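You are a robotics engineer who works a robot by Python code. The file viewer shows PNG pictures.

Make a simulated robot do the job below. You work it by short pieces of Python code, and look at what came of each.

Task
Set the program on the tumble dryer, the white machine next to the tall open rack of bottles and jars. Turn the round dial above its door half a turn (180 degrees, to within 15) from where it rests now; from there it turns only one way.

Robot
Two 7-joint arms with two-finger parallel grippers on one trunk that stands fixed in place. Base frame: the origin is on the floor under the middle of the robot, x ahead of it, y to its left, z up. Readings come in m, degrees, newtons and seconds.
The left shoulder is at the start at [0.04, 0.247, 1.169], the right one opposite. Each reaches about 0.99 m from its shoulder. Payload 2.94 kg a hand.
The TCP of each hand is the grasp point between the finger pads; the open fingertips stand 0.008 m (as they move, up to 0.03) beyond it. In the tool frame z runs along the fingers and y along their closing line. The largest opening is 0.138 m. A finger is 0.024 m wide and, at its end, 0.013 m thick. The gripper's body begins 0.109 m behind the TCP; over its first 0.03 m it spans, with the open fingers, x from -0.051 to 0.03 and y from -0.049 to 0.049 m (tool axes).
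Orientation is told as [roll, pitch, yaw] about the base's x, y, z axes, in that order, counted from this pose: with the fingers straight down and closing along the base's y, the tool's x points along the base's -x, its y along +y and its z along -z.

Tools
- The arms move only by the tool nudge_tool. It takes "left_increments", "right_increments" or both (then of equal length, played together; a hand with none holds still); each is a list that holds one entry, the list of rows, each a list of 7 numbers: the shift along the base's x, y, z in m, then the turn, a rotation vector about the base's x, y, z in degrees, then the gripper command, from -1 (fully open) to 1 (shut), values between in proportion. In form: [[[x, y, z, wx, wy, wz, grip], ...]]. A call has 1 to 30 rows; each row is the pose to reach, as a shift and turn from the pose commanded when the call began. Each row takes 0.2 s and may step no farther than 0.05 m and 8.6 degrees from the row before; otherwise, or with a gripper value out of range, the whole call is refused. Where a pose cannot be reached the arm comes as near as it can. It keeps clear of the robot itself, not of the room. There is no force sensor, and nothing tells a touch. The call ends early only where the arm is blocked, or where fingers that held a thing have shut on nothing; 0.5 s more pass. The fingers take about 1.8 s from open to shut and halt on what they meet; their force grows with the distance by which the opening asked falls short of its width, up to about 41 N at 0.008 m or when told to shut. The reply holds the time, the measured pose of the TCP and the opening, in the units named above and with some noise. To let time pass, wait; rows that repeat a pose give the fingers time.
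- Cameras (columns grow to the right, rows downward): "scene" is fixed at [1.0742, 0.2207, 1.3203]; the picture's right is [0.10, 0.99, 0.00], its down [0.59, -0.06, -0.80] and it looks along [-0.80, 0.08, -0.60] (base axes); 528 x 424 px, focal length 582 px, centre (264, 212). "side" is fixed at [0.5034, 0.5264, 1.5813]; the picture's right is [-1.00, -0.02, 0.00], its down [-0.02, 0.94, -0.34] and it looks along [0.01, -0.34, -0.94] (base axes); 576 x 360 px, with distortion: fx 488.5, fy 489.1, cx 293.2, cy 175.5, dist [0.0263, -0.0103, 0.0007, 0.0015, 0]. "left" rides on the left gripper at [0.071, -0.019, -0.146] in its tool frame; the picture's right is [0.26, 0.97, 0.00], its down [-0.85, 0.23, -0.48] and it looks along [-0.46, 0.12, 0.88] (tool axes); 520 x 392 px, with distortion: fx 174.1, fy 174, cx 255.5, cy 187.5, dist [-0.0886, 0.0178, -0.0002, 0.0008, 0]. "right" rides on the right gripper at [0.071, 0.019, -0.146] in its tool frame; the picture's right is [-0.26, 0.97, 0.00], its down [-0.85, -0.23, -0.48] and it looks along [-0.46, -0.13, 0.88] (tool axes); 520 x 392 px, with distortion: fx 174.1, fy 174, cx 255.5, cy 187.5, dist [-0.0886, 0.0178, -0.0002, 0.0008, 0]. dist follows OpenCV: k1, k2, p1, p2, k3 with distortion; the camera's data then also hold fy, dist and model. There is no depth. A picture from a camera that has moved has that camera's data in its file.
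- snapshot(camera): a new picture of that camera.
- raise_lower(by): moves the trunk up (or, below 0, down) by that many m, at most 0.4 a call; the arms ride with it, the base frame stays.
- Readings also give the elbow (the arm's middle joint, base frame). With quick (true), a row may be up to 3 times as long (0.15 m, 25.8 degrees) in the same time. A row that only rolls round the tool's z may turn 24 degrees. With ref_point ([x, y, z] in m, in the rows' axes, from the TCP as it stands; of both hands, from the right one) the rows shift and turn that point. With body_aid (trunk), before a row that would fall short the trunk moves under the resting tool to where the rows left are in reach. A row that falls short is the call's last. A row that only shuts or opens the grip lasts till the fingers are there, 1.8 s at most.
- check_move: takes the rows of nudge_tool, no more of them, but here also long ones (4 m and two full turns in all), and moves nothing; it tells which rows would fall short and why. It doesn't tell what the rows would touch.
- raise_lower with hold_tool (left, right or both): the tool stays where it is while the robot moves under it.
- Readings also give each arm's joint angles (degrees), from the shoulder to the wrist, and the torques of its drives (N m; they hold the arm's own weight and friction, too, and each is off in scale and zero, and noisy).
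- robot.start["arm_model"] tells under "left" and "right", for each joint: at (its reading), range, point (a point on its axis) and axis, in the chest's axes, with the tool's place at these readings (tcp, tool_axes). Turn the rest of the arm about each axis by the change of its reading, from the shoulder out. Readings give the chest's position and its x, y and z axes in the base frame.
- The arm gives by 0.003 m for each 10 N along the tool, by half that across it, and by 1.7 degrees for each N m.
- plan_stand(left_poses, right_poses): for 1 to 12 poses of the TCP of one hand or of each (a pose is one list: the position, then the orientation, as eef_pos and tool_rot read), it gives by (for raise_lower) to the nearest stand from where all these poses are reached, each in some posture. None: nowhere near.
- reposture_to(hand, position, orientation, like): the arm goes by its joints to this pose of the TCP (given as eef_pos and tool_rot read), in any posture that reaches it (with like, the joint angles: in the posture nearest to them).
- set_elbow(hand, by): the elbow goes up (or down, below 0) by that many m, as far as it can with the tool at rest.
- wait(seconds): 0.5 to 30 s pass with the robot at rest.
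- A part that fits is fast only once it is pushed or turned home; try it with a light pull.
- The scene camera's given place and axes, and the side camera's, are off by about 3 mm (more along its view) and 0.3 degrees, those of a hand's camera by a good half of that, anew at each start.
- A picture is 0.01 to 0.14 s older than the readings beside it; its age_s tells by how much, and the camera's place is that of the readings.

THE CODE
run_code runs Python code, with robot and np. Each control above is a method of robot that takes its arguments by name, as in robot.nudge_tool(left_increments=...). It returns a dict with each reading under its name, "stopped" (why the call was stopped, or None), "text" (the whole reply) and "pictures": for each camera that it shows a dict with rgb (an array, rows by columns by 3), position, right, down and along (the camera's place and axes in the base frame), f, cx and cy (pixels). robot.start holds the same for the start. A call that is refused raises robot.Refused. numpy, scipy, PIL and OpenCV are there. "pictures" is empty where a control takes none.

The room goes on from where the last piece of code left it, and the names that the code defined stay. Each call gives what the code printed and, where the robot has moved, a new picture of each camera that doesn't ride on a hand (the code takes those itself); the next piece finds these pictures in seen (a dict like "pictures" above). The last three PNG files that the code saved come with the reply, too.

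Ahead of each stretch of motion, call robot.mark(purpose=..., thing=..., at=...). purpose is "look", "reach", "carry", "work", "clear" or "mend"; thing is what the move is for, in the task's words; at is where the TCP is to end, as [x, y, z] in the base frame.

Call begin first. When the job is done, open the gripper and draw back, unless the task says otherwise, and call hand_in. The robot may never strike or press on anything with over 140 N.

Request:
begin()

```text
The code runs in /workdir/runs/start0.
time: 0.0
left_eef_pos: [0.3527, 0.5167, 0.9618]
left_tool_rot: [0.0, 0.0, -0.1]
left_grip_width: 0.1383
left_joint angles: [-42.1, 91.7, 51.3, 131.5, 98.6, -90.1, 32.0]
left_joint torques: [3.26, 10.22, 15.02, -1.85, -1.18, 0.14, 0.08]
left_elbow: [0.0101, 0.6212, 1.2145]
right_eef_pos: [0.6567, 0.1083, 0.9162]
right_tool_rot: [0.0, 0.0, -0.1]
right_grip_width: 0.1379
right_joint angles: [97.2, 15.0, -75.8, 66.0, 92.0, -87.6, 70.2]
right_joint torques: [24.61, 6.65, 10.43, 0.24, -0.87, 0.66, -0.18]
right_elbow: [0.4482, -0.1799, 1.1866]
trunk travel left (down, up): [-0.335, 0.399]
chest position: [0.0344, 0.0007, 1.1633]
chest axes: [[0.9954, -0.0004, -0.0956], [0.0004, 1.0, -0.0005], [0.0956, 0.0004, 0.9954]]
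at 0 s; pictures: scene, side
```

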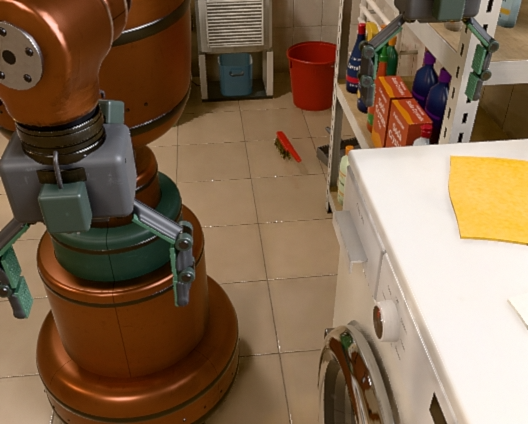

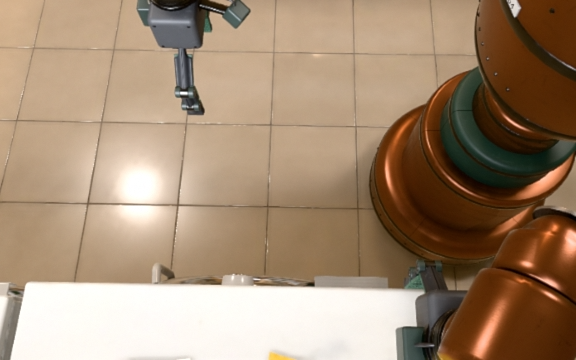

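```python
from PIL import Image
import cv2
print(robot.start.keys())
print(robot.start['arm_model'])
P={}
for c in ['scene','side','left','right']:
    r=robot.snapshot(camera=c)
    P[c]=r['pictures'][c]
    print(c,{k:v for k,v in P[c].items() if k!='rgb'})
def save(p,name,box=None,s=2):
    im=Image.fromarray(p['rgb'])
    if box: im=im.crop(box)
    im=im.resize((im.width*s,im.height*s),Image.BICUBIC); im.save(name)
save(P['left'],'left.png');save(P['right'],'right.png');save(P['scene'],'scene.png')
```

```text
dict_keys(['stopped', 'text', 'time', 'left_eef_pos', 'left_tool_rot', 'left_grip_width', 'left_joint angles', 'left_joint torques', 'left_elbow', 'right_eef_pos', 'right_tool_rot', 'right_grip_width', 'right_joint angles', 'right_joint torques', 'right_elbow', 'trunk travel left (down, up)', 'chest position', 'chest axes', 'pictures', 'arm_model'])
{'left': {'at': [-42.13, 91.7, 51.28, 131.49, 98.6, -90.06, 32.0], 'range': [[-66.0, 170.0], [-23.0, 147.0], [-147.0, 147.0], [2.0, 144.0], [-164.0, 164.0], [-115.0, 115.0], [-172.0, 172.0]], 'point': [[0.0196, 0.1744, 0.0002], [0.005, 0.2467, 0.0056], [-0.0152, 0.3567, 0.0164], [-0.0314, 0.6183, 0.0477], [0.078, 0.5862, 0.0631], [0.3109, 0.5171, 0.0856], [0.3161, 0.5172, 0.0309]], 'axis': [[0.0001, -0.9552, -0.296], [0.7418, 0.1986, -0.6405], [0.1792, -0.9791, -0.096], [0.1745, 0.1277, -0.9763], [-0.8439, 0.5302, -0.0815], [-0.5277, -0.8479, -0.052], [-0.0959, -0.0014, 0.9954]], 'slides': [False, False, False, False, False, False, False], 'tcp': [0.3355, 0.5175, -0.1702], 'tool_axes': [[-0.9954, 0.0003, -0.0959], [0.0002, 1.0, 0.0014], [0.0959, 0.0014, -0.9954]]}, 'right': {'at': [97.25, 15.05, -75.83, 65.98, 92.0, -87.61, 70.19], 'range': [[-66.0, 170.0], [-23.0, 147.0], [-147.0, 147.0], [2.0, 144.0], [-164.0, 164.0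], [-115.0, 115.0], [-172.0, 172.0]], 'point': [[0.0196, -0.1755, 0.0], [0.0413, -0.2421, 0.0235], [0.1527, -0.234, 0.0359], [0.4103, -0.1833, 0.0628], [0.4778, -0.0901, 0.0658], [0.6196, 0.1084, 0.0696], [0.6248, 0.1084, 0.0148]], 'axis': [[0.0, -0.9555, 0.2951], [0.1265, -0.2927, -0.9478], [0.9913, 0.0729, 0.1098], [-0.1136, 0.0505, 0.9922], [0.3425, 0.9395, -0.0086], [0.936, -0.3404, 0.0892], [0.0951, 0.0006, -0.9955]], 'slides': [False, False, False, False, False, False, False], 'tcp': [0.644, 0.1085, -0.1862], 'tool_axes': [[-0.9955, 0.0015, -0.0951], [0.0015, 1.0, 0.0007], [0.0951, 0.0006, -0.9955]]}}
scene {'position': array([1.0742, 0.2207, 1.3203]), 'right': array([0.1026, 0.9947, 0.    ]), 'down': array([ 0.5942, -0.0613, -0.802 ]), 'along': array([-0.7978,  0.0823, -0.5973]), 'f': 582.5, 'cx': 264.0, 'cy': 212.0, 'age_s': 0.042}
side {'position': array([0.5034, 0.5264, 1.5813]), 'right': array([-0.9998, -0.0212,  0.    ]), 'down': array([-0.0199,  0.9405, -0.3393]), 'along': array([ 0.0072, -0.3393, -0.9407]), 'f': 488.5, 'cx': 293.2, 'cy': 175.5, 'fy': 489.1, 'dist': array([ 0.0263, -0.0103,  0.0007,  0.0015,  0.    ]), 'model': 'radial', 'age_s': 0.033}
left {'position': array([0.2825, 0.4998, 1.1075]), 'right': array([-0.262 ,  0.9651,  0.0013]), 'down': array([0.8487, 0.2298, 0.4764]), 'along': array([ 0.4594,  0.1259, -0.8793]), 'f': 174.1, 'cx': 255.5, 'cy': 187.5, 'fy': 174.0, 'dist': array([-0.0886,  0.0178, -0.0002,  0.0008,  0.    ]), 'model': 'radial', 'age_s': 0.053}
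right {'position': array([0.5872, 0.1288, 1.0625]), 'right': array([ 0.2633,  0.9648, -0.    ]), 'down': array([ 0.8486, -0.2316,  0.4757]), 'along': array([ 0.4589, -0.1253, -0.8796]), 'f': 174.1, 'cx': 255.5, 'cy': 187.5, 'fy': 174.0, 'dist': array([-0.0886,  0.0178, -0.0002,  0.0008,  0.    ]), 'model': 'radial', 'age_s': 0.03}
at 0 s; pictures: left.png, right.png, scene.png
```

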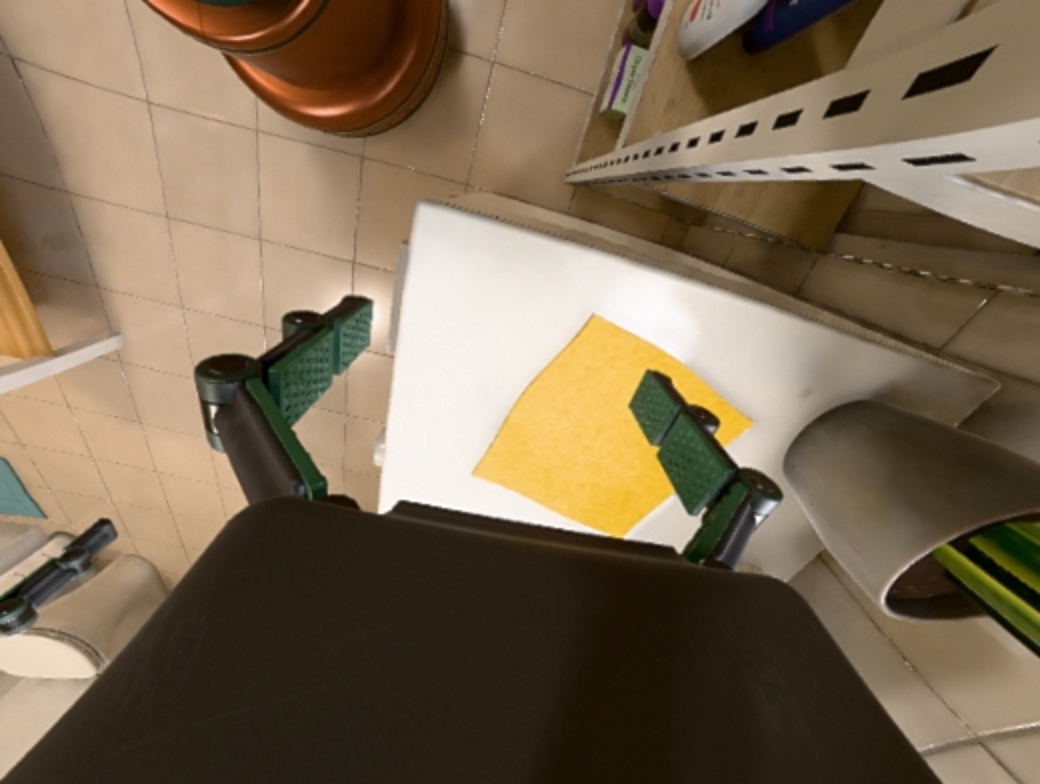

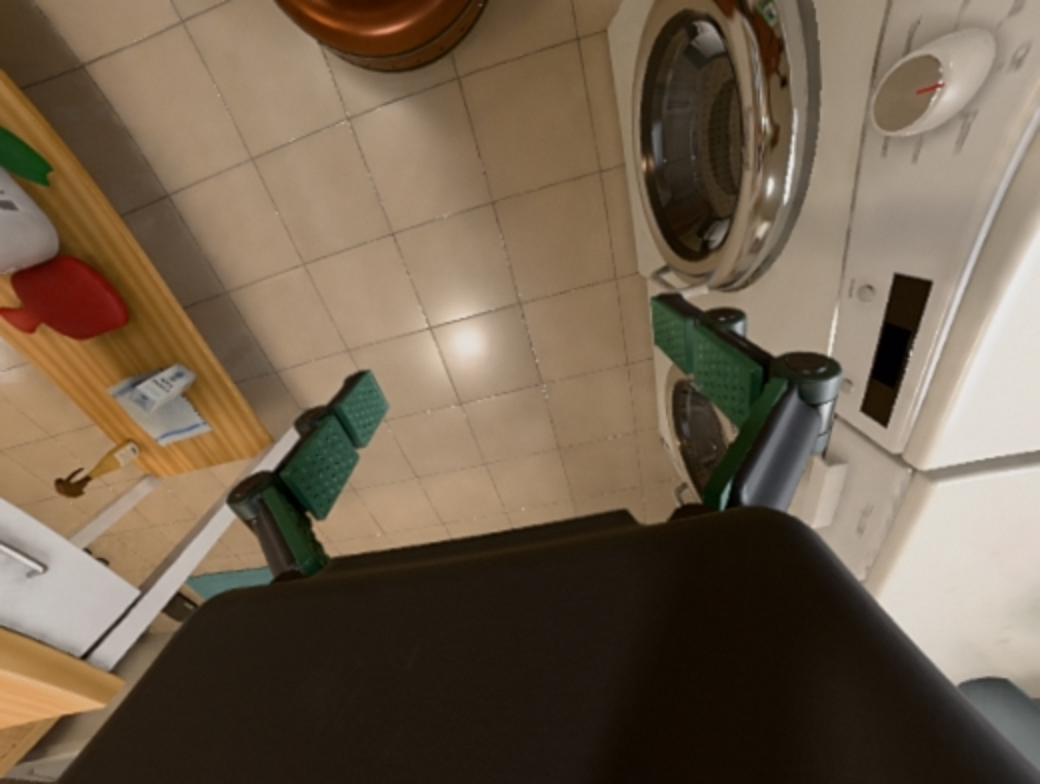

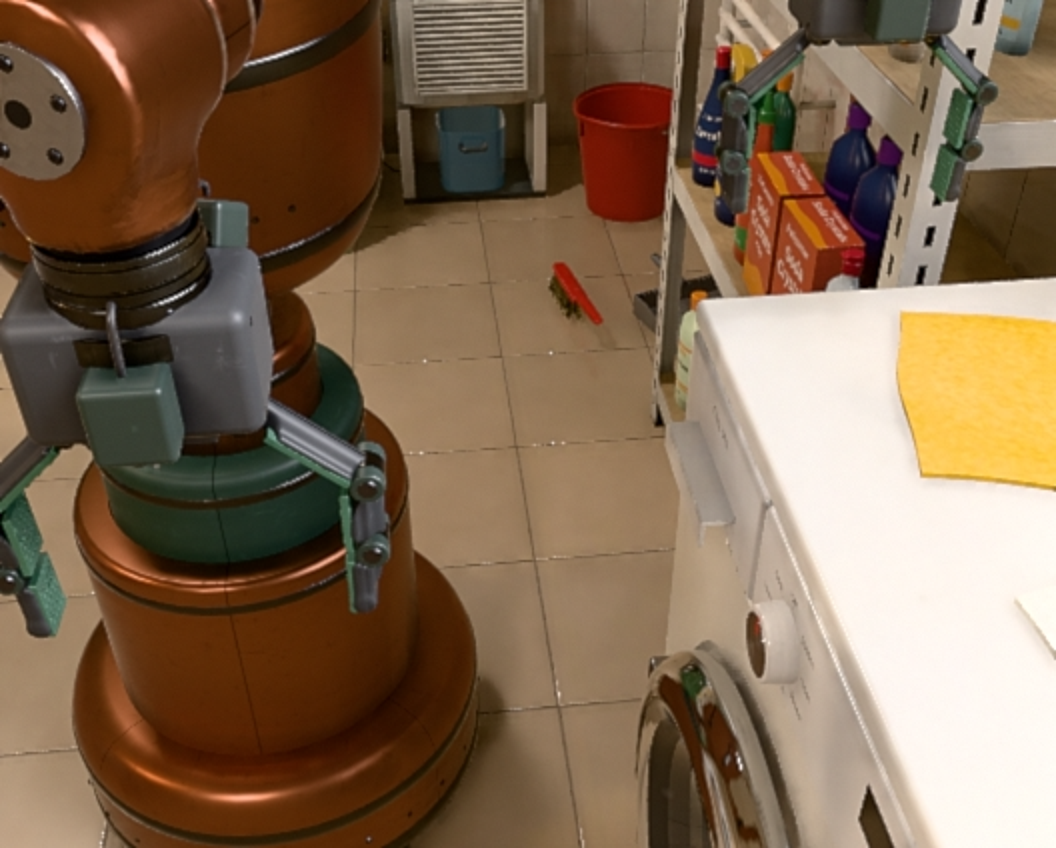

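```python
def avg(c,n=8):
    ps=[robot.snapshot(camera=c)['pictures'][c] for i in range(n)]
    p=dict(ps[-1]); p['rgb']=np.mean([q['rgb'].astype(float) for q in ps],0).round().astype(np.uint8)
    for k in ['position','right','down','along']: p[k]=np.mean([q[k] for q in ps],0)
    return p
for c in ['scene','side','right']: P[c]=avg(c,5)
save(P['right'],'a.png',(420,0,520,100),9)
save(P['scene'],'b.png',(350,270,430,370),9)
save(P['side'],'c.png',(200,255,280,305),10)
```

```text
at 0 s; pictures: a.png, b.png, c.png
```

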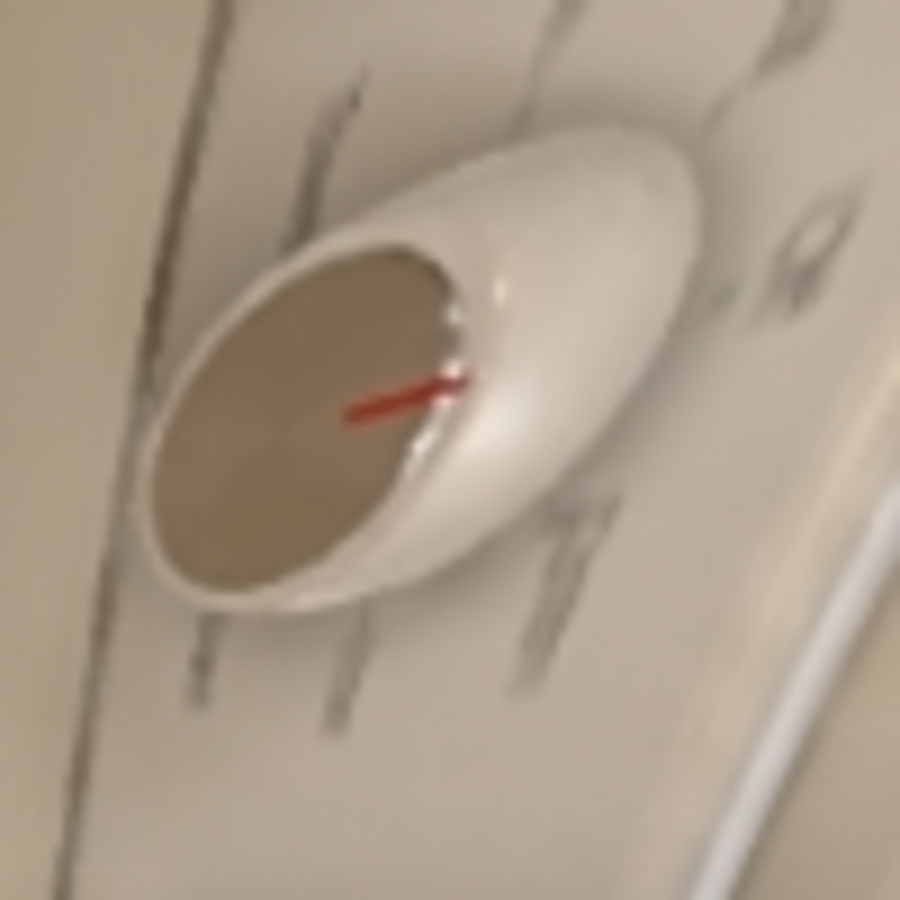

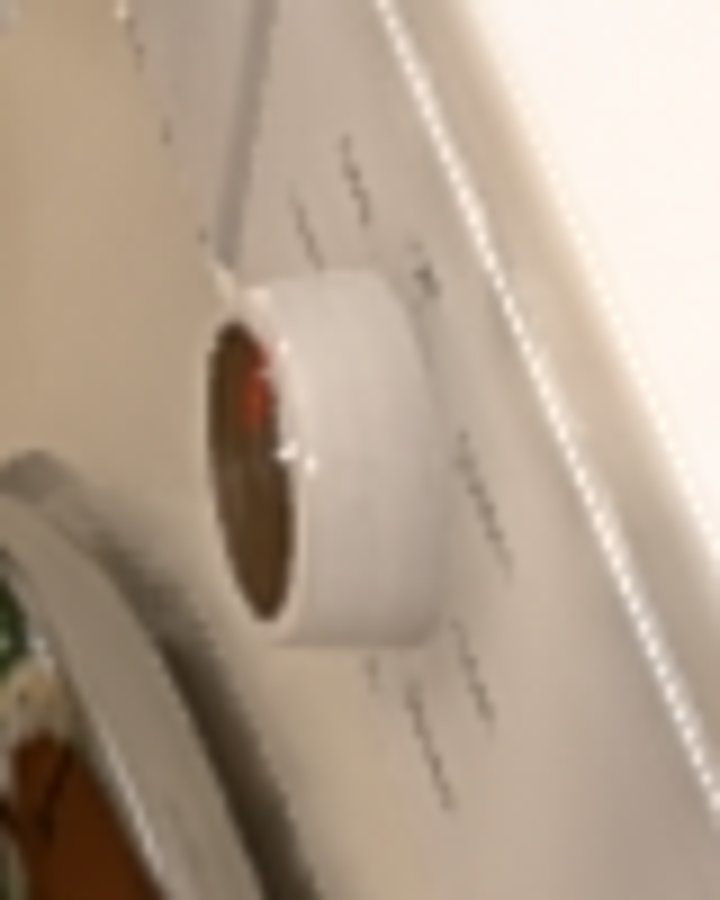

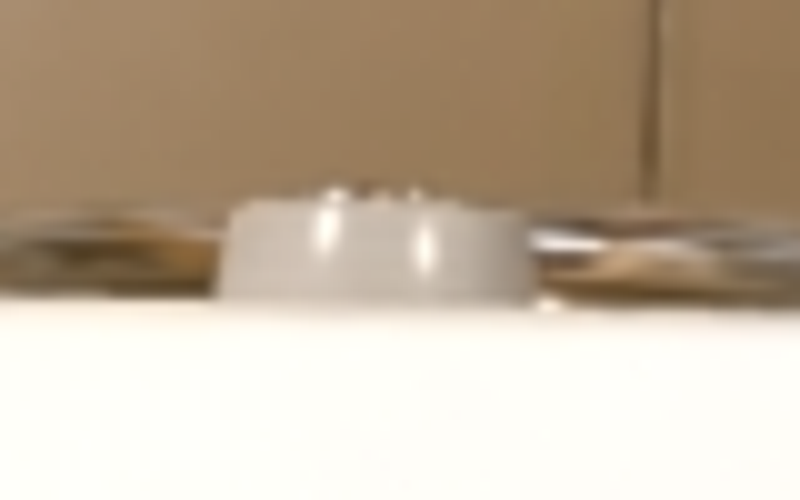

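```python
from scipy.optimize import least_squares
from scipy.spatial.transform import Rotation as Rot
def KD(p):
    K=np.array([[p['f'],0,p['cx']],[0,p.get('fy',p['f']),p['cy']],[0,0,1.]])
    return K,np.array(p.get('dist',np.zeros(5)),float)
def ray(p,u,v):
    K,D=KD(p)
    x,y=cv2.undistortPointsIter(np.array([[[u,v]]],float),K,D,None,None,(3,100,1e-10))[0,0]
    d=x*p['right']+y*p['down']+p['along']
    return np.array(p['position']),d/np.linalg.norm(d)
def proj(p,X):
    X=np.atleast_2d(X)-p['position']
    C=np.stack([X@p['right'],X@p['down'],X@p['along']],1)
    K,D=KD(p)
    return cv2.projectPoints(C,np.zeros(3),np.zeros(3),K,D)[0][:,0]
def tri(obs):
    A=np.zeros((3,3));b=np.zeros(3)
    for p,u,v in obs:
        o,d=ray(p,u,v);M=np.eye(3)-np.outer(d,d);A+=M;b+=M@o
    X=np.linalg.solve(A,b)
    return X,[ (proj(p,X)[0]-[u,v]).round(1) for p,u,v in obs]
def onplane(p,u,v,n,c):
    o,d=ray(p,u,v);n=np.array(n,float)
    return o+d*((np.array(c)-o)@n)/(d@n)
np.set_printoptions(precision=4,suppress=True,linewidth=150)
print(tri([(P['right'],453.9,46.4),(P['scene'],378,322.2),(P['side'],237.8,275.3)]))
print(tri([(P['right'],453.9,46.4),(P['scene'],378,322.2)]))
print(tri([(P['scene'],378,322.2),(P['side'],237.8,275.3)]))
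# red ptr inner & outer
print(tri([(P['right'],420+345/9,416/9),(P['scene'],350+250/9,270+425/9)]))
print(tri([(P['right'],420+470/9,380/9),(P['scene'],350+260/9,270+345/9)]))
# top corner near rack
print(tri([(P['left'],210,100.5),(P['scene'],350,151)]))
for z in [0.85]:
    for u,v in [(27,283),(100,284),(200,286),(300,287.5),(420,290)]:
        print('side',onplane(P['side'],u,v,[0,0,1],[0,0,z]))
save(P['side'],'side.png',s=2)
```

```text
(array([0.5942, 0.4116, 0.7805]), [array([-0.3,  1.7]), array([-0.4, -0.3]), array([0.9, 0.2])])
(array([0.5925, 0.413 , 0.7785]), [array([-0.4,  0.3]), array([ 0.2, -0.3])])
(array([0.5957, 0.4115, 0.7816]), [array([-0.1, -0.1]), array([-0.,  0.])])
(array([0.5933, 0.4109, 0.7874]), [array([ 0.6, -0.4]), array([-0.2,  0.3])])
(array([0.5934, 0.4104, 0.8029]), [array([ 0.9, -0.6]), array([-0.3,  0.4])])
(array([0.3027, 0.4391, 0.8503]), [array([-2.1, -1.5]), array([2. , 0.6])])
side [0.896 0.438 0.85 ]
side [0.7892 0.4376 0.85  ]
side [0.6423 0.4378 0.85  ]
side [0.4954 0.4369 0.85  ]
side [0.32   0.4363 0.85  ]
at 0 s; pictures: side.png
```

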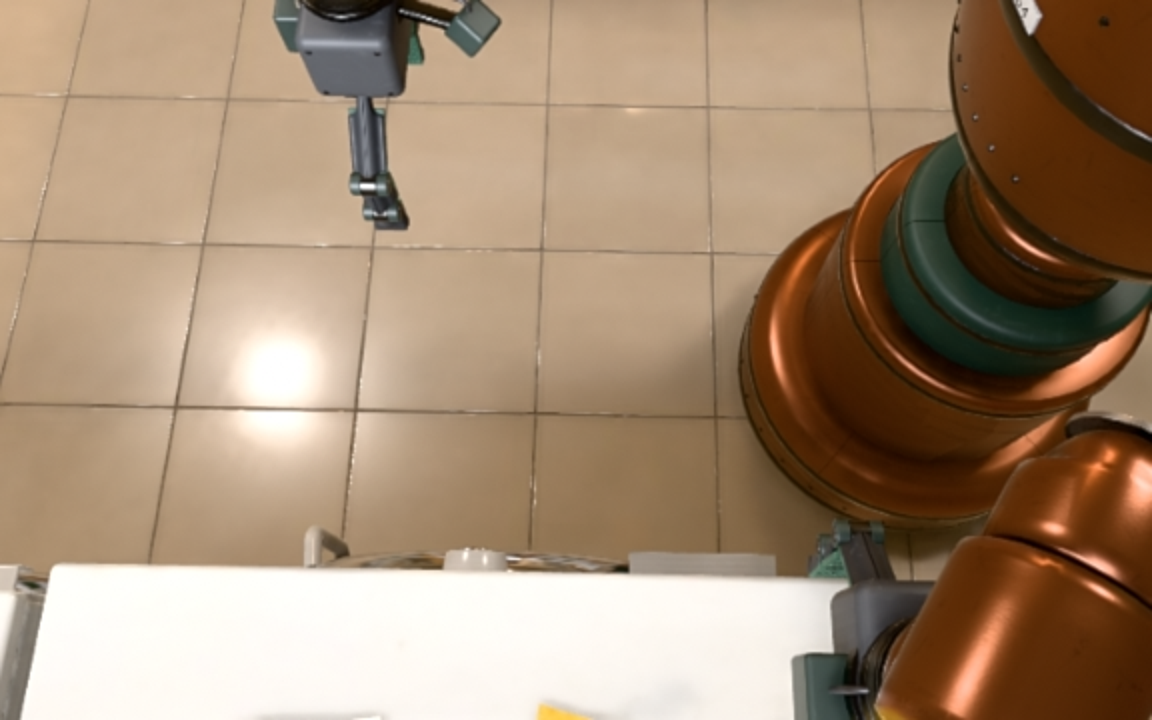

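```python
def rectify(p,y,cx=0.595,cz=0.781,hw=0.09,hh=0.06,s=6000):
    xs=cx+(np.arange(int(2*hw*s))+.5)/s-hw
    zs=cz-(np.arange(int(2*hh*s))+.5)/s+hh
    X,Z=np.meshgrid(xs,zs)
    uv=proj(p,np.stack([X.ravel(),np.full(X.size,y),Z.ravel()],1)).reshape(X.shape+(2,)).astype(np.float32)-0.5
    return cv2.remap(p['rgb'],uv[...,0],uv[...,1],cv2.INTER_CUBIC)
Image.fromarray(rectify(P['right'],0.438)).save('a.png')
Image.fromarray(rectify(P['scene'],0.438)).save('b.png')
Image.fromarray(rectify(P['right'],0.412)).save('c.png')
```

```text
at 0 s; pictures: a.png, b.png, c.png
```

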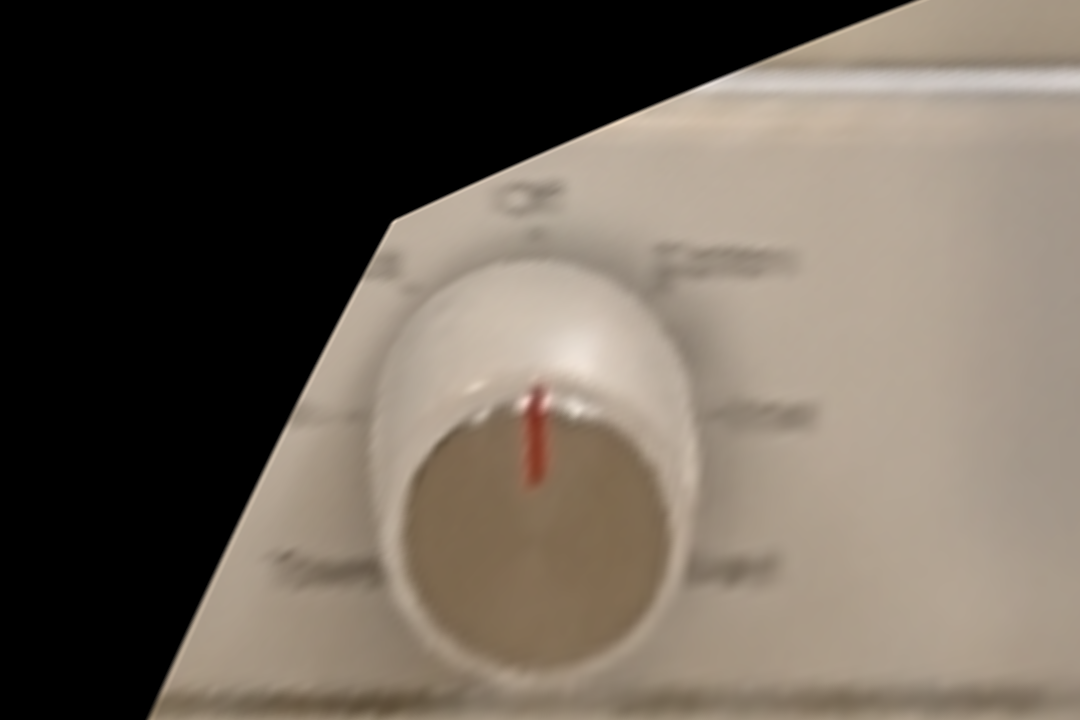

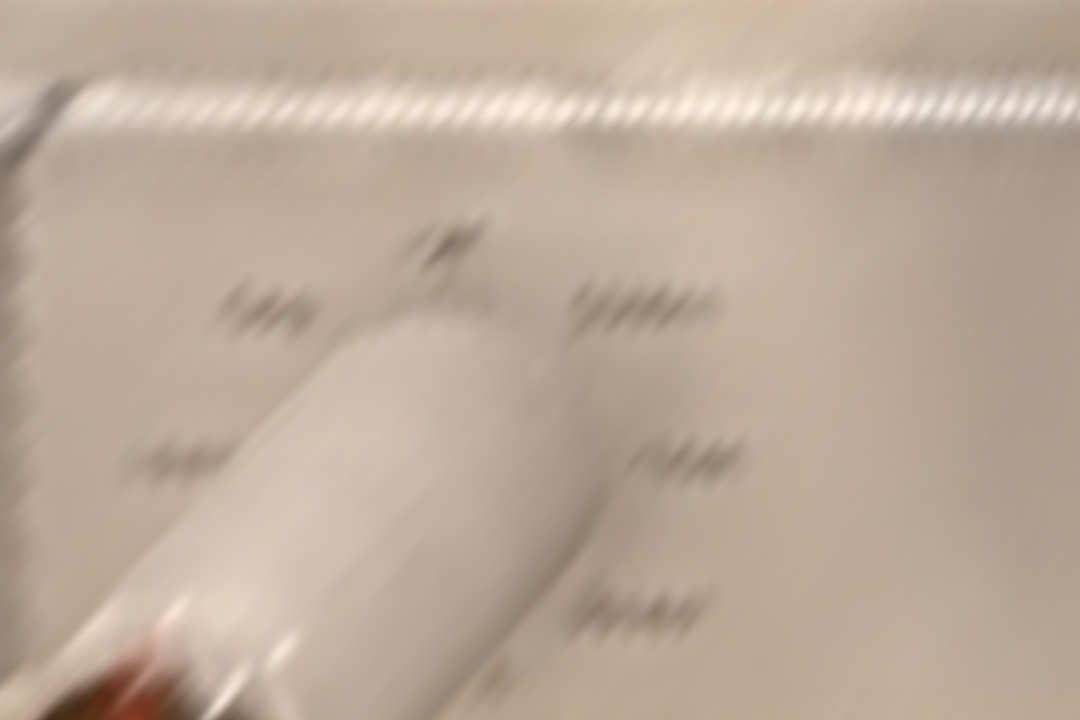

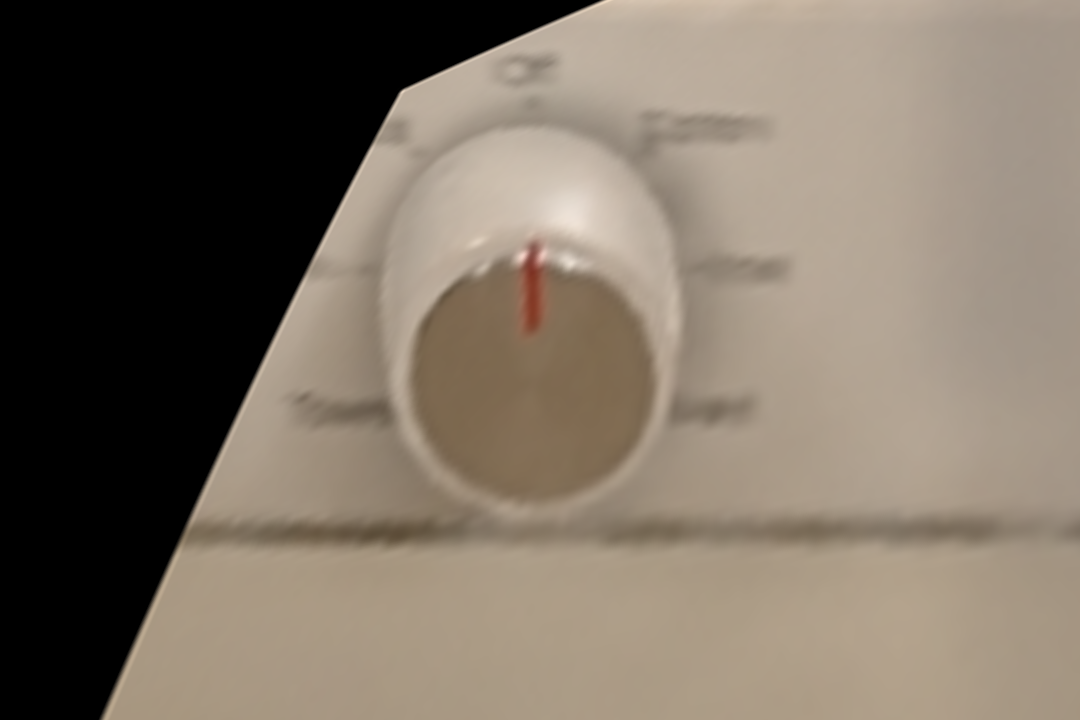

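```python
R0=np.diag([-1.,1,-1])
def R_of(rpy): return Rot.from_euler('xyz',rpy,degrees=True).as_matrix()@R0
def rpy_of(R): return Rot.from_matrix(R@R0.T).as_euler('xyz',degrees=True)
AM=robot.start['arm_model']
def fk(hand,q,st):
    m=AM[hand]; R=np.eye(3); t=np.zeros(3); pts=[]
    for i in range(7):
        p=np.array(m['point'][i]);a=np.array(m['axis'][i]);a=a/np.linalg.norm(a)
        pts.append(R@p+t)
        Ri=Rot.from_rotvec(a*np.radians(q[i]-m['at'][i])).as_matrix()
        t=t+R@(p-Ri@p);R=R@Ri
    C=np.array(st['chest axes']).T;c=np.array(st['chest position'])
    return c+C@(R@np.array(m['tcp'])+t), C@R@np.array(m['tool_axes']).T, [c+C@p for p in pts]
st=robot.start
print(fk('right',st['right_joint angles'],st))
print(fk('left',st['left_joint angles'],st))
Rg=Rot.from_rotvec([90,0,0],degrees=True).as_matrix()@R0
print(Rg)
def Rroll(a): return Rot.from_rotvec([0,a,0],degrees=True).as_matrix()@Rg
G=np.array([0.595,0.41,0.781])
for h in ['right','left']:
  for a in [-90,0,89,180]:
    r=robot.plan_stand(**{h+'_poses':[list(G)+list(rpy_of(Rroll(a))),list(G-[0,.07,0])+list(rpy_of(Rroll(a)))]})
    print(h,a,r['text'])
r=robot.check_move(right_increments=[[list(G-np.array(st['right_eef_pos']))+[90,0,0,0]]]);print(r['text'])
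```

```text
(array([0.6571, 0.1094, 0.9158]), array([[-1.    ,  0.0012, -0.0016],
       [ 0.0011,  1.    ,  0.0008],
       [ 0.0016,  0.0007, -1.    ]]), [array([ 0.0538, -0.1748,  1.1615]), array([ 0.0777, -0.2414,  1.1828]), array([ 0.1897, -0.2333,  1.1844]), array([ 0.4487, -0.1825,  1.1863]), array([ 0.5161, -0.0893,  1.1827]), array([0.6575, 0.1093, 1.1728]), array([0.6574, 0.1093, 1.1177])])
(array([0.3524, 0.518 , 0.9618]), array([[-1.    ,  0.0011,  0.0005],
       [ 0.001 ,  1.    ,  0.0014],
       [-0.0005,  0.0013, -1.    ]]), [array([0.054 , 0.1751, 1.1615]), array([0.04  , 0.2474, 1.1683]), array([0.021 , 0.3574, 1.1809]), array([0.008 , 0.619 , 1.2135]), array([0.1183, 0.5869, 1.2184]), array([0.3523, 0.5176, 1.2188]), array([0.3522, 0.5177, 1.1638])])
[[-1.  0.  0.]
 [ 0.  0.  1.]
 [ 0.  1. -0.]]
solution.py:74: UserWarning: Gimbal lock detected. Setting third angle to zero since it is not possible to uniquely determine all angles.
right -90 by: -0.3
right 0 by: -0.3
right 89 by: -0.3
right 180 by: -0.3
left -90 by: -0.3
left 0 by: -0.3
left 89 by: -0.3
left 180 by: -0.3
right hand would fall short: row 1 (row 1: the arm is stretched; short by 0.028 m and 7.0 degrees; the last pose is in reach with the trunk moved by -0.15 m; with body_aid the robot looks for a place from which the rows are in reach)
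at 0 s; pictures: scene, side
```

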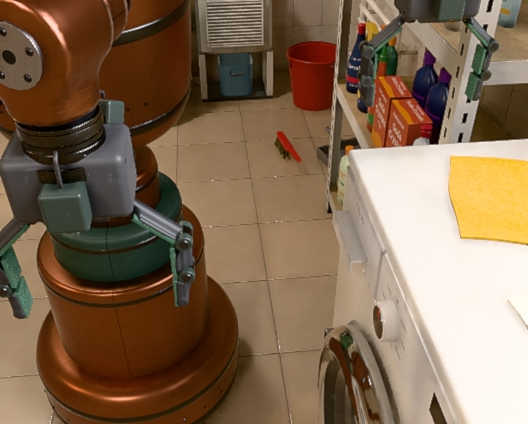

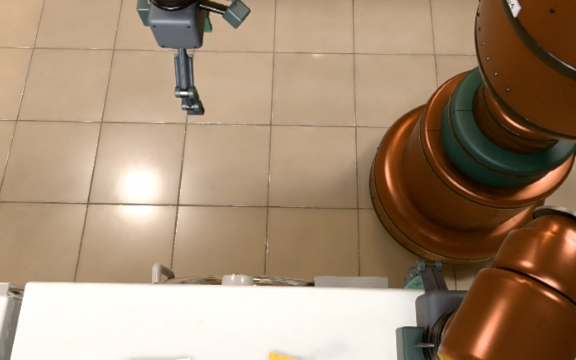

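```python
P['left']=avg('left',4)
print('post foot',onplane(P['left'],284,89,[0,0,1],[0,0,0]))
print('far post foot',onplane(P['scene'],329,212,[0,0,1],[0,0,0]))
for u,v in [(520,60),(520,0),(520,87),(400,75)]:
    o,d=ray(P['left'],u,v);print(u,v,o,d,d[:2]/np.linalg.norm(d[:2]))
for u,v in [(440,143),(470,140),(503,0),(465,30)]:
    for y in [0.6,0.65]: print(u,v,onplane(P['scene'],u,v,[0,1,0],[0,y,0]))
print('pot',onplane(P['left'],393,230,[0,0,1],[0,0,.85]))
save(P['scene'],'a.png',(310,0,528,220),4)
save(P['left'],'b.png',(260,0,520,200),4)
def ik(hand,pos,R,q0,st,w=0.002):
    rg=np.array(AM[hand]['range'])
    def f(q):
        p,Rr,_=fk(hand,q,st)
        return np.r_[(p-pos)*100,Rot.from_matrix(Rr@R.T).as_rotvec()*30,w*(q-q0)]
    s=least_squares(f,np.clip(q0,rg[:,0]+.1,rg[:,1]-.1),bounds=(rg[:,0],rg[:,1]))
    return s.x,np.linalg.norm(s.fun[:6])
for dz in [0,-.1,-.15,-.2,-.3]:
    s2=dict(st);s2['chest position']=np.array(st['chest position'])+[0,0,dz]
    for a in [-90,0,90]:
        q,e=ik('right',G+[0,.005,0],Rroll(a),np.array(st['right_joint angles']),s2)
        print(dz,a,q.round(0),round(e,3),fk('right',q,s2)[2][3])
```

```text
post foot [0.2061 0.6476 0.    ]
far post foot [-0.664  0.648  0.   ]
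520 60 [0.2825 0.4998 1.1075] [-0.3142  0.7367 -0.5988] [-0.3923  0.9198]
520 0 [0.2825 0.4998 1.1075] [-0.4244  0.6408 -0.6397] [-0.5521  0.8338]
520 87 [0.2825 0.4998 1.1075] [-0.2544  0.7781 -0.5743] [-0.3108  0.9505]
400 75 [0.2825 0.4998 1.1075] [-0.2474  0.55   -0.7977] [-0.4102  0.912 ]
440 143 [0.2602 0.6    0.8319]
440 143 [0.1529 0.65   0.7675]
470 140 [0.3571 0.6    0.8925]
470 140 [0.2626 0.65   0.8361]
503 0 [0.3552 0.6    1.0944]
503 0 [0.2604 0.65   1.0646]
465 30 [0.2656 0.6    1.0246]
465 30 [0.159  0.65   0.9856]
pot [0.4395 0.8383 0.85  ]
0 -90 [  75.  -20. -145.   20.   89.   53.   34.] 2.476 [ 0.3294 -0.0444  0.9817]
0 0 [ 64. -23.   3.  20.  91. -53. -18.] 2.484 [ 0.3294 -0.0446  0.9815]
0 90 [ 64. -23.   3.  20.  91. -53.  72.] 2.485 [ 0.3295 -0.0446  0.9815]
-0.1 -90 [  79.   -6. -105.   41.   53.   40.   34.] 0.004 [ 0.3881 -0.0948  0.9275]
-0.1 0 [ 62. -14. -29.  43. 110. -44.   3.] 0.003 [ 0.3447 -0.0848  0.8653]
-0.1 90 [ 65. -11. -38.  41. 122. -41.  89.] 0.001 [ 0.3587 -0.0929  0.8782]
-0.15 -90 [ 82.  -0. -98.  53.  51.  32.  32.] 0.003 [ 0.4111 -0.1233  0.9039]
-0.15 0 [ 62. -10. -35.  55. 106. -39.  16.] 0.002 [ 0.3538 -0.1059  0.8121]
-0.15 90 [ 66.  -6. -44.  53. 121. -34. 101.] 0.001 [ 0.3747 -0.1195  0.8332]
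-0.2 -90 [ 62.  -8. -35.  63.  98. -38. -62.] 0.004 [ 0.3602 -0.1132  0.766 ]
-0.2 0 [ 64.  -7. -38.  63. 102. -35.  27.] 0.001 [ 0.3682 -0.12    0.7731]
-0.2 90 [ 70.  -2. -49.  61. 121. -29. 110.] 0.001 [ 0.3943 -0.1377  0.8053]
-0.3 -90 [ 70.  -3. -39.  71.  94. -33. -43.] 0.003 [ 0.3944 -0.1312  0.7098]
-0.3 0 [ 71.  -2. -42.  71.  96. -31.  46.] 0.001 [ 0.3995 -0.1361  0.7166]
-0.3 90 [ 82.   6. -57.  69. 128. -20. 122.] 0.002 [ 0.4319 -0.1604  0.7854]
at 0 s; pictures: a.png, b.png
```

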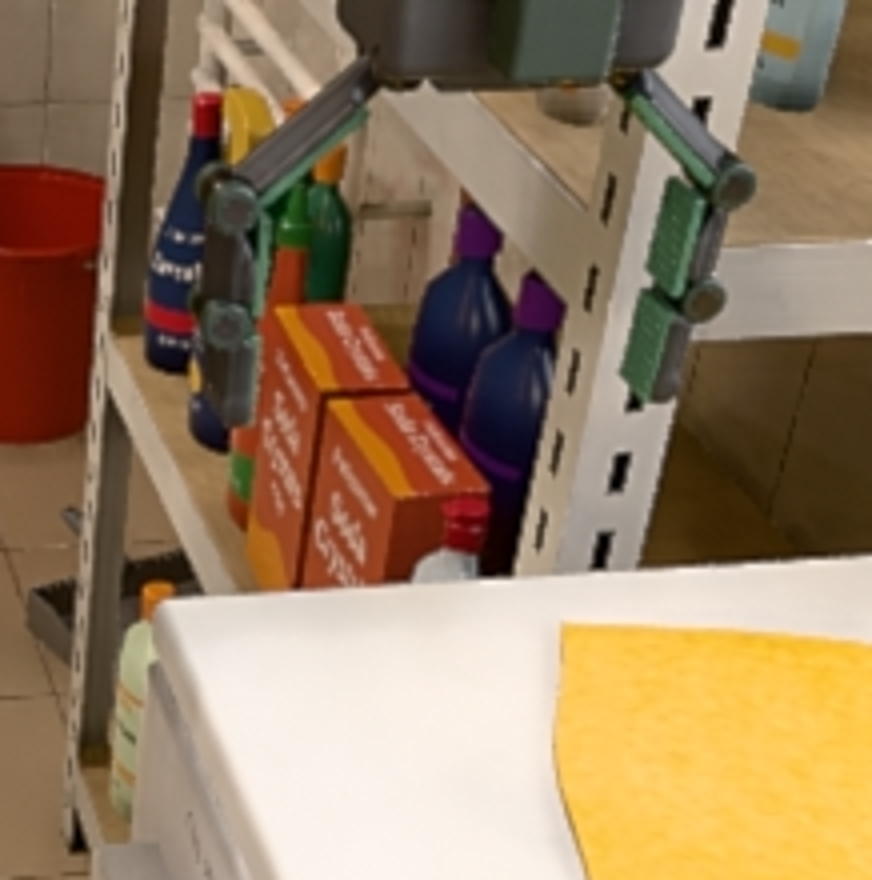

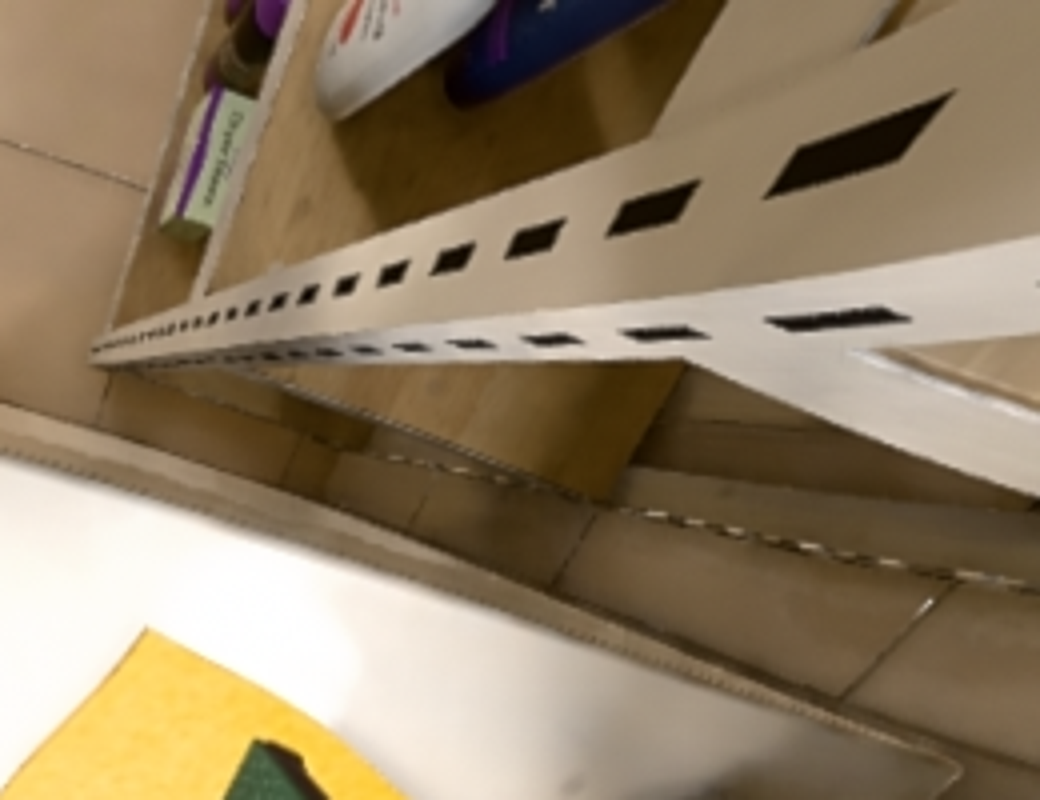

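```python
def sim(hand,poses,q0,st,show=1):
    q=np.array(q0,float)
    for i,(p,R) in enumerate(poses):
        q,e=ik(hand,p,R,q,st)
        if i%show==0 or i==len(poses)-1:
            pts=fk(hand,q,st)[2];print(i,q.round(0),round(e,2),'elbow',pts[3].round(3),'wrist',pts[5].round(3))
    return q
pl=np.array(st['left_eef_pos']);pr=np.array(st['right_eef_pos'])
for d in [[0.05,-0.15,0.1],[0.03,-0.17,0.1],[0.06,-0.12,0.1]]:
    print(d);sim('left',[(pl+np.array(d)*s,R0) for s in np.linspace(0,1,9)],st['left_joint angles'],st,2)
for a in [-60,-90,-120]:
    rv=Rot.from_matrix(Rroll(a)@R0.T).as_rotvec()
    T=np.array([0.595,0.33,0.931])
    print(a,np.degrees(rv),np.degrees(np.linalg.norm(rv)))
    q=sim('right',[(pr+(T-pr)*s,Rot.from_rotvec(rv*s).as_matrix()@R0) for s in np.linspace(0,1,17)],st['right_joint angles'],st,4)
    T2=T+[0,.07,0]
    q=sim('right',[(T+(T2-T)*s,Rroll(a)) for s in np.linspace(0,1,5)],q,st,4)
    q=sim('right',[(T2,Rroll(a+180*s)) for s in np.linspace(0,1,19)],q,st,6)
# door top
print(tri([(P['scene'],353.5,320.5),(P['right'],409,20)]))
for u,v in [(409,20),(409,50),(407,0)]: print(onplane(P['right'],u,v,[0,1,0],[0,.44,0]))
```

```text
[0.05, -0.15, 0.1]
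0 [-42.  92.  51. 132.  99. -90.  32.] 0.0 elbow [0.009 0.619 1.214] wrist [0.353 0.517 1.219]
2 [-40.  97.  53. 133. 103. -90.  38.] 0.0 elbow [0.034 0.617 1.235] wrist [0.365 0.479 1.244]
4 [-38. 102.  55. 134. 108. -90.  44.] 0.0 elbow [0.062 0.611 1.262] wrist [0.378 0.442 1.269]
6 [-36. 109.  57. 133. 114. -88.  48.] 0.0 elbow [0.089 0.599 1.292] wrist [0.39  0.404 1.294]
8 [-34. 115.  59. 132. 119. -87.  52.] 0.0 elbow [0.116 0.581 1.323] wrist [0.403 0.367 1.319]
[0.03, -0.17, 0.1]
0 [-42.  92.  51. 132.  99. -90.  32.] 0.0 elbow [0.009 0.619 1.214] wrist [0.353 0.517 1.219]
2 [-40.  96.  54. 135. 104. -91.  39.] 0.0 elbow [0.031 0.617 1.233] wrist [0.36  0.474 1.244]
4 [-37. 102.  56. 136. 109. -90.  46.] 0.0 elbow [0.058 0.612 1.258] wrist [0.368 0.432 1.269]
6 [-35. 108.  58. 137. 115. -89.  51.] 0.0 elbow [0.086 0.6   1.289] wrist [0.375 0.389 1.294]
8 [-33. 115.  61. 136. 120. -87.  56.] 0.0 elbow [0.113 0.582 1.322] wrist [0.383 0.347 1.319]
[0.06, -0.12, 0.1]
0 [-42.  92.  51. 132.  99. -90.  32.] 0.0 elbow [0.009 0.619 1.214] wrist [0.353 0.517 1.219]
2 [-40.  97.  53. 132. 103. -90.  37.] 0.0 elbow [0.034 0.617 1.235] wrist [0.368 0.487 1.244]
4 [-38. 102.  55. 132. 108. -90.  41.] 0.0 elbow [0.059 0.612 1.259] wrist [0.383 0.457 1.269]
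6 [-36. 108.  56. 130. 112. -89.  45.] 0.0 elbow [0.085 0.601 1.286] wrist [0.398 0.427 1.294]
8 [-35. 114.  58. 128. 117. -88.  47.] 0.0 elbow [0.109 0.587 1.314] wrist [0.413 0.397 1.319]
-60 [ 80.9279 -46.7238  46.7238] 104.47751218592988
0 [ 97.  15. -76.  66.  92. -88.  70.] 0.0 elbow [ 0.449 -0.184  1.187] wrist [0.657 0.108 1.173]
4 [ 89.  24. -72.  88.  79. -67.  71.] 0.0 elbow [ 0.452 -0.256  1.153] wrist [0.6   0.071 1.156]
8 [ 79.  26. -70.  97.  65. -46.  64.] 0.0 elbow [ 0.439 -0.292  1.089] wrist [0.57  0.042 1.101]
12 [ 71.  24. -72.  93.  65. -19.  44.] 0.0 elbow [ 0.423 -0.289  1.038] wrist [0.569 0.039 1.02 ]
16 [  84.   15. -101.   73.   62.   32.   50.] 0.0 elbow [ 0.439 -0.212  1.083] wrist [0.595 0.073 0.931]
0 [  84.   15. -101.   73.   62.   32.   50.] 0.0 elbow [ 0.439 -0.212  1.083] wrist [0.595 0.073 0.931]
4 [  86.    3. -103.   58.   63.   34.   55.] 0.0 elbow [ 0.423 -0.136  1.077] wrist [0.595 0.143 0.931]
0 [  86.    3. -103.   58.   63.   34.   55.] 0.0 elbow [ 0.423 -0.136  1.077] wrist [0.595 0.143 0.931]
6 [  90.    2. -110.   59.   73.   38.  112.] 0.0 elbow [ 0.425 -0.124  1.1  ] wrist [0.595 0.143 0.931]
12 [  93.    1. -114.   60.   80.   41.  170.] 0.0 elbow [ 0.425 -0.115  1.114] wrist [0.595 0.143 0.931]
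18 [ 64.  -4. -44.  58. 118. -34. 134.] 0.0 elbow [ 0.374 -0.136  0.972] wrist [0.595 0.143 0.931]
-90 [ 69.282 -69.282  69.282] 119.99999999999999
0 [ 97.  15. -76.  66.  92. -88.  70.] 0.0 elbow [ 0.449 -0.184  1.187] wrist [0.657 0.108 1.173]
4 [ 90.  25. -75.  92.  73. -67.  70.] 0.0 elbow [ 0.452 -0.258  1.158] wrist [0.579 0.078 1.154]
8 [ 79.  27. -75. 100.  50. -44.  63.] 0.0 elbow [ 0.439 -0.295  1.093] wrist [0.54  0.048 1.095]
12 [ 71.  24. -77.  93.  38. -15.  47.] 0.0 elbow [ 0.42  -0.292  1.031] wrist [0.548 0.041 1.013]
16 [ 74.  14. -88.  69.  34.  27.  36.] 0.0 elbow [ 0.421 -0.223  1.027] wrist [0.595 0.073 0.931]
0 [ 74.  14. -88.  69.  34.  27.  36.] 0.0 elbow [ 0.421 -0.223  1.027] wrist [0.595 0.073 0.931]
4 [ 77.   2. -91.  54.  37.  30.  38.] 0.0 elbow [ 0.409 -0.145  1.031] wrist [0.595 0.143 0.931]
0 [ 77.   2. -91.  54.  37.  30.  38.] 0.0 elbow [ 0.409 -0.145  1.031] wrist [0.595 0.143 0.931]
6 [ 83.   3. -99.  58.  56.  32.  88.] 0.0 elbow [ 0.42  -0.14   1.063] wrist [0.595 0.143 0.931]
12 [  88.    2. -107.   59.   69.   36.  143.] 0.0 elbow [ 0.425 -0.129  1.091] wrist [0.595 0.143 0.931]
18 [ 86.   8. -95.  75.  90.  22. 172.] 3.88 elbow [ 0.434 -0.166  1.088] wrist [0.549 0.141 0.941]
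-120 [ 52.3822 -90.7287  90.7287] 138.59037789072912
0 [ 97.  15. -76.  66.  92. -88.  70.] 0.0 elbow [ 0.449 -0.184  1.187] wrist [0.657 0.108 1.173]
4 [ 91.  25. -78.  95.  67. -67.  70.] 0.0 elbow [ 0.453 -0.254  1.165] wrist [0.557 0.089 1.151]
8 [ 81.  27. -81. 102.  35. -46.  63.] 0.0 elbow [ 0.441 -0.293  1.099] wrist [0.51  0.057 1.086]
12 [ 68.  23. -78.  91.  11. -15.  47.] 0.0 elbow [ 0.413 -0.292  1.015] wrist [0.526 0.044 1.002]
16 [ 66.  11. -77.  63.   6.  28.  25.] 0.0 elbow [ 0.399 -0.217  0.984] wrist [0.595 0.073 0.931]
0 [ 66.  11. -77.  63.   6.  28.  25.] 0.0 elbow [ 0.399 -0.217  0.984] wrist [0.595 0.073 0.931]
4 [ 70.  -1. -78.  48.   9.  31.  24.] 0.0 elbow [ 0.388 -0.138  0.995] wrist [0.595 0.143 0.931]
0 [ 70.  -1. -78.  48.   9.  31.  24.] 0.0 elbow [ 0.388 -0.138  0.995] wrist [0.595 0.143 0.931]
6 [ 75.   1. -87.  53.  29.  30.  72.] 0.0 elbow [ 0.404 -0.144  1.02 ] wrist [0.595 0.143 0.931]
12 [ 81.   3. -96.  57.  49.  31. 121.] 0.0 elbow [ 0.417 -0.143  1.051] wrist [0.595 0.143 0.931]
18 [  89.    2. -109.   59.   72.   37.  172.] 0.0 elbow [ 0.425 -0.126  1.096] wrist [0.595 0.143 0.931]
(array([0.5372, 0.3977, 0.7193]), [array([-1.6,  2. ]), array([ 2.9, -2.4])])
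[0.5306 0.44   0.6591]
[0.5789 0.44   0.6666]
[0.4991 0.44   0.6487]
at 0 s; pictures: none, as the robot has not moved
```

```python
S=P['scene']
print('shelf edge',onplane(S,310+500/4,120/4,[0,1,0],[0,.648,0]),onplane(S,310+585/4,210/4,[0,1,0],[0,.648,0]),onplane(S,310+800/4,245/4,[1,0,0],[.225,.648,0]))
for nm,u,v in [('jar l',538,100),('jar f',580,123),('blue l',752,100),('blue f',790,110)]:
    print(nm,onplane(S,310+u/4,v/4,[0,0,1],[0,0,.96]))
im=cv2.resize(S['rgb'][0:110,370:528],None,fx=7,fy=7,interpolation=cv2.INTER_CUBIC)
for x in np.arange(-.15,.16,.05):
    for y in [.65,.70]:
        u,v=proj(S,[x,y,.96])[0];c=(int((u-370)*7),int(v*7));cv2.circle(im,c,3,(255,0,0),-1);cv2.putText(im,'%.2f'%x,c,0,.45,(255,255,0))
Image.fromarray(im).save('a.png')
def rows_for(poses,p0,Rs,g):
    return [list(map(float,np.r_[p-p0,Rot.from_matrix(R@Rs.T).as_rotvec(degrees=True),g])) for p,R in poses]
for dz in [.1,.15]:
  for a in [-30,-60,-90,-120,-150]:
    rv=Rot.from_matrix(Rroll(a)@R0.T).as_rotvec()
    T=np.array([0.595,0.33,0.781+dz]);T2=T+[0,.07,0]
    poses=[(pr+(T-pr)*s,Rot.from_rotvec(rv*s).as_matrix()@R0) for s in np.linspace(0,1,5)[1:]]+[(T2,Rroll(a))]+[(T2,Rroll(a+b)) for b in range(20,241,20)]
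    print(dz,a,robot.check_move(right_increments=[rows_for(poses,pr,R0,0)])['text'][:330])
```

```text
shelf edge [0.0389 0.648  0.9438] [0.1477 0.648  0.9427] [0.225  0.7053 0.9559]
jar l [0.0598 0.6556 0.96  ]
jar f [0.0909 0.6637 0.96  ]
blue l [0.0698 0.7525 0.96  ]
blue f [0.0843 0.7639 0.96  ]
0.1 -30 right hand would fall short: row 16, 17 (row 16: the arm is stretched; short by 0.0 m and 335.0 degrees; another posture of the arm reaches the last pose; with body_aid the robot looks for a place from which the rows are in reach)
0.1 -60 every row is in reach
0.1 -90 every row is in reach
0.1 -120 right hand would fall short: row 15, 16, 17 (row 15: joint 7 at its end (1 is at the shoulder); short by 0.001 m and 22.0 degrees; another posture of the arm reaches the last pose; with body_aid the robot looks for a place from which the rows are in reach)
0.1 -150 right hand would fall short: row 16, 17 (row 16: joint 7 at its end (1 is at the shoulder); short by 0.0 m and 12.0 degrees; another posture of the arm reaches the last pose; with body_aid the robot looks for a place from which the rows are in reach)
0.15 -30 right hand would fall short: row 16, 17 (row 16: the arm is stretched; short by 0.0 m and 327.0 degrees; another posture of the arm reaches the last pose; with body_aid the robot looks for a place from which the rows are in reach)
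0.15 -60 every row is in reach
0.15 -90 every row is in reach
0.15 -120 right hand would fall short: row 15, 16, 17 (row 15: joint 7 at its end (1 is at the shoulder); short by 0.001 m and 19.0 degrees; another posture of the arm reaches the last pose; with body_aid the robot looks for a place from which the rows are in reach)
0.15 -150 right hand would fall short: row 16, 17 (row 16: joint 7 at its end (1 is at the shoulder); short by 0.001 m and 7.0 degrees; another posture of the arm reaches the last pose; with body_aid the robot looks for a place from which the rows are in reach)
at 0 s; pictures: scene, side, a.png
```

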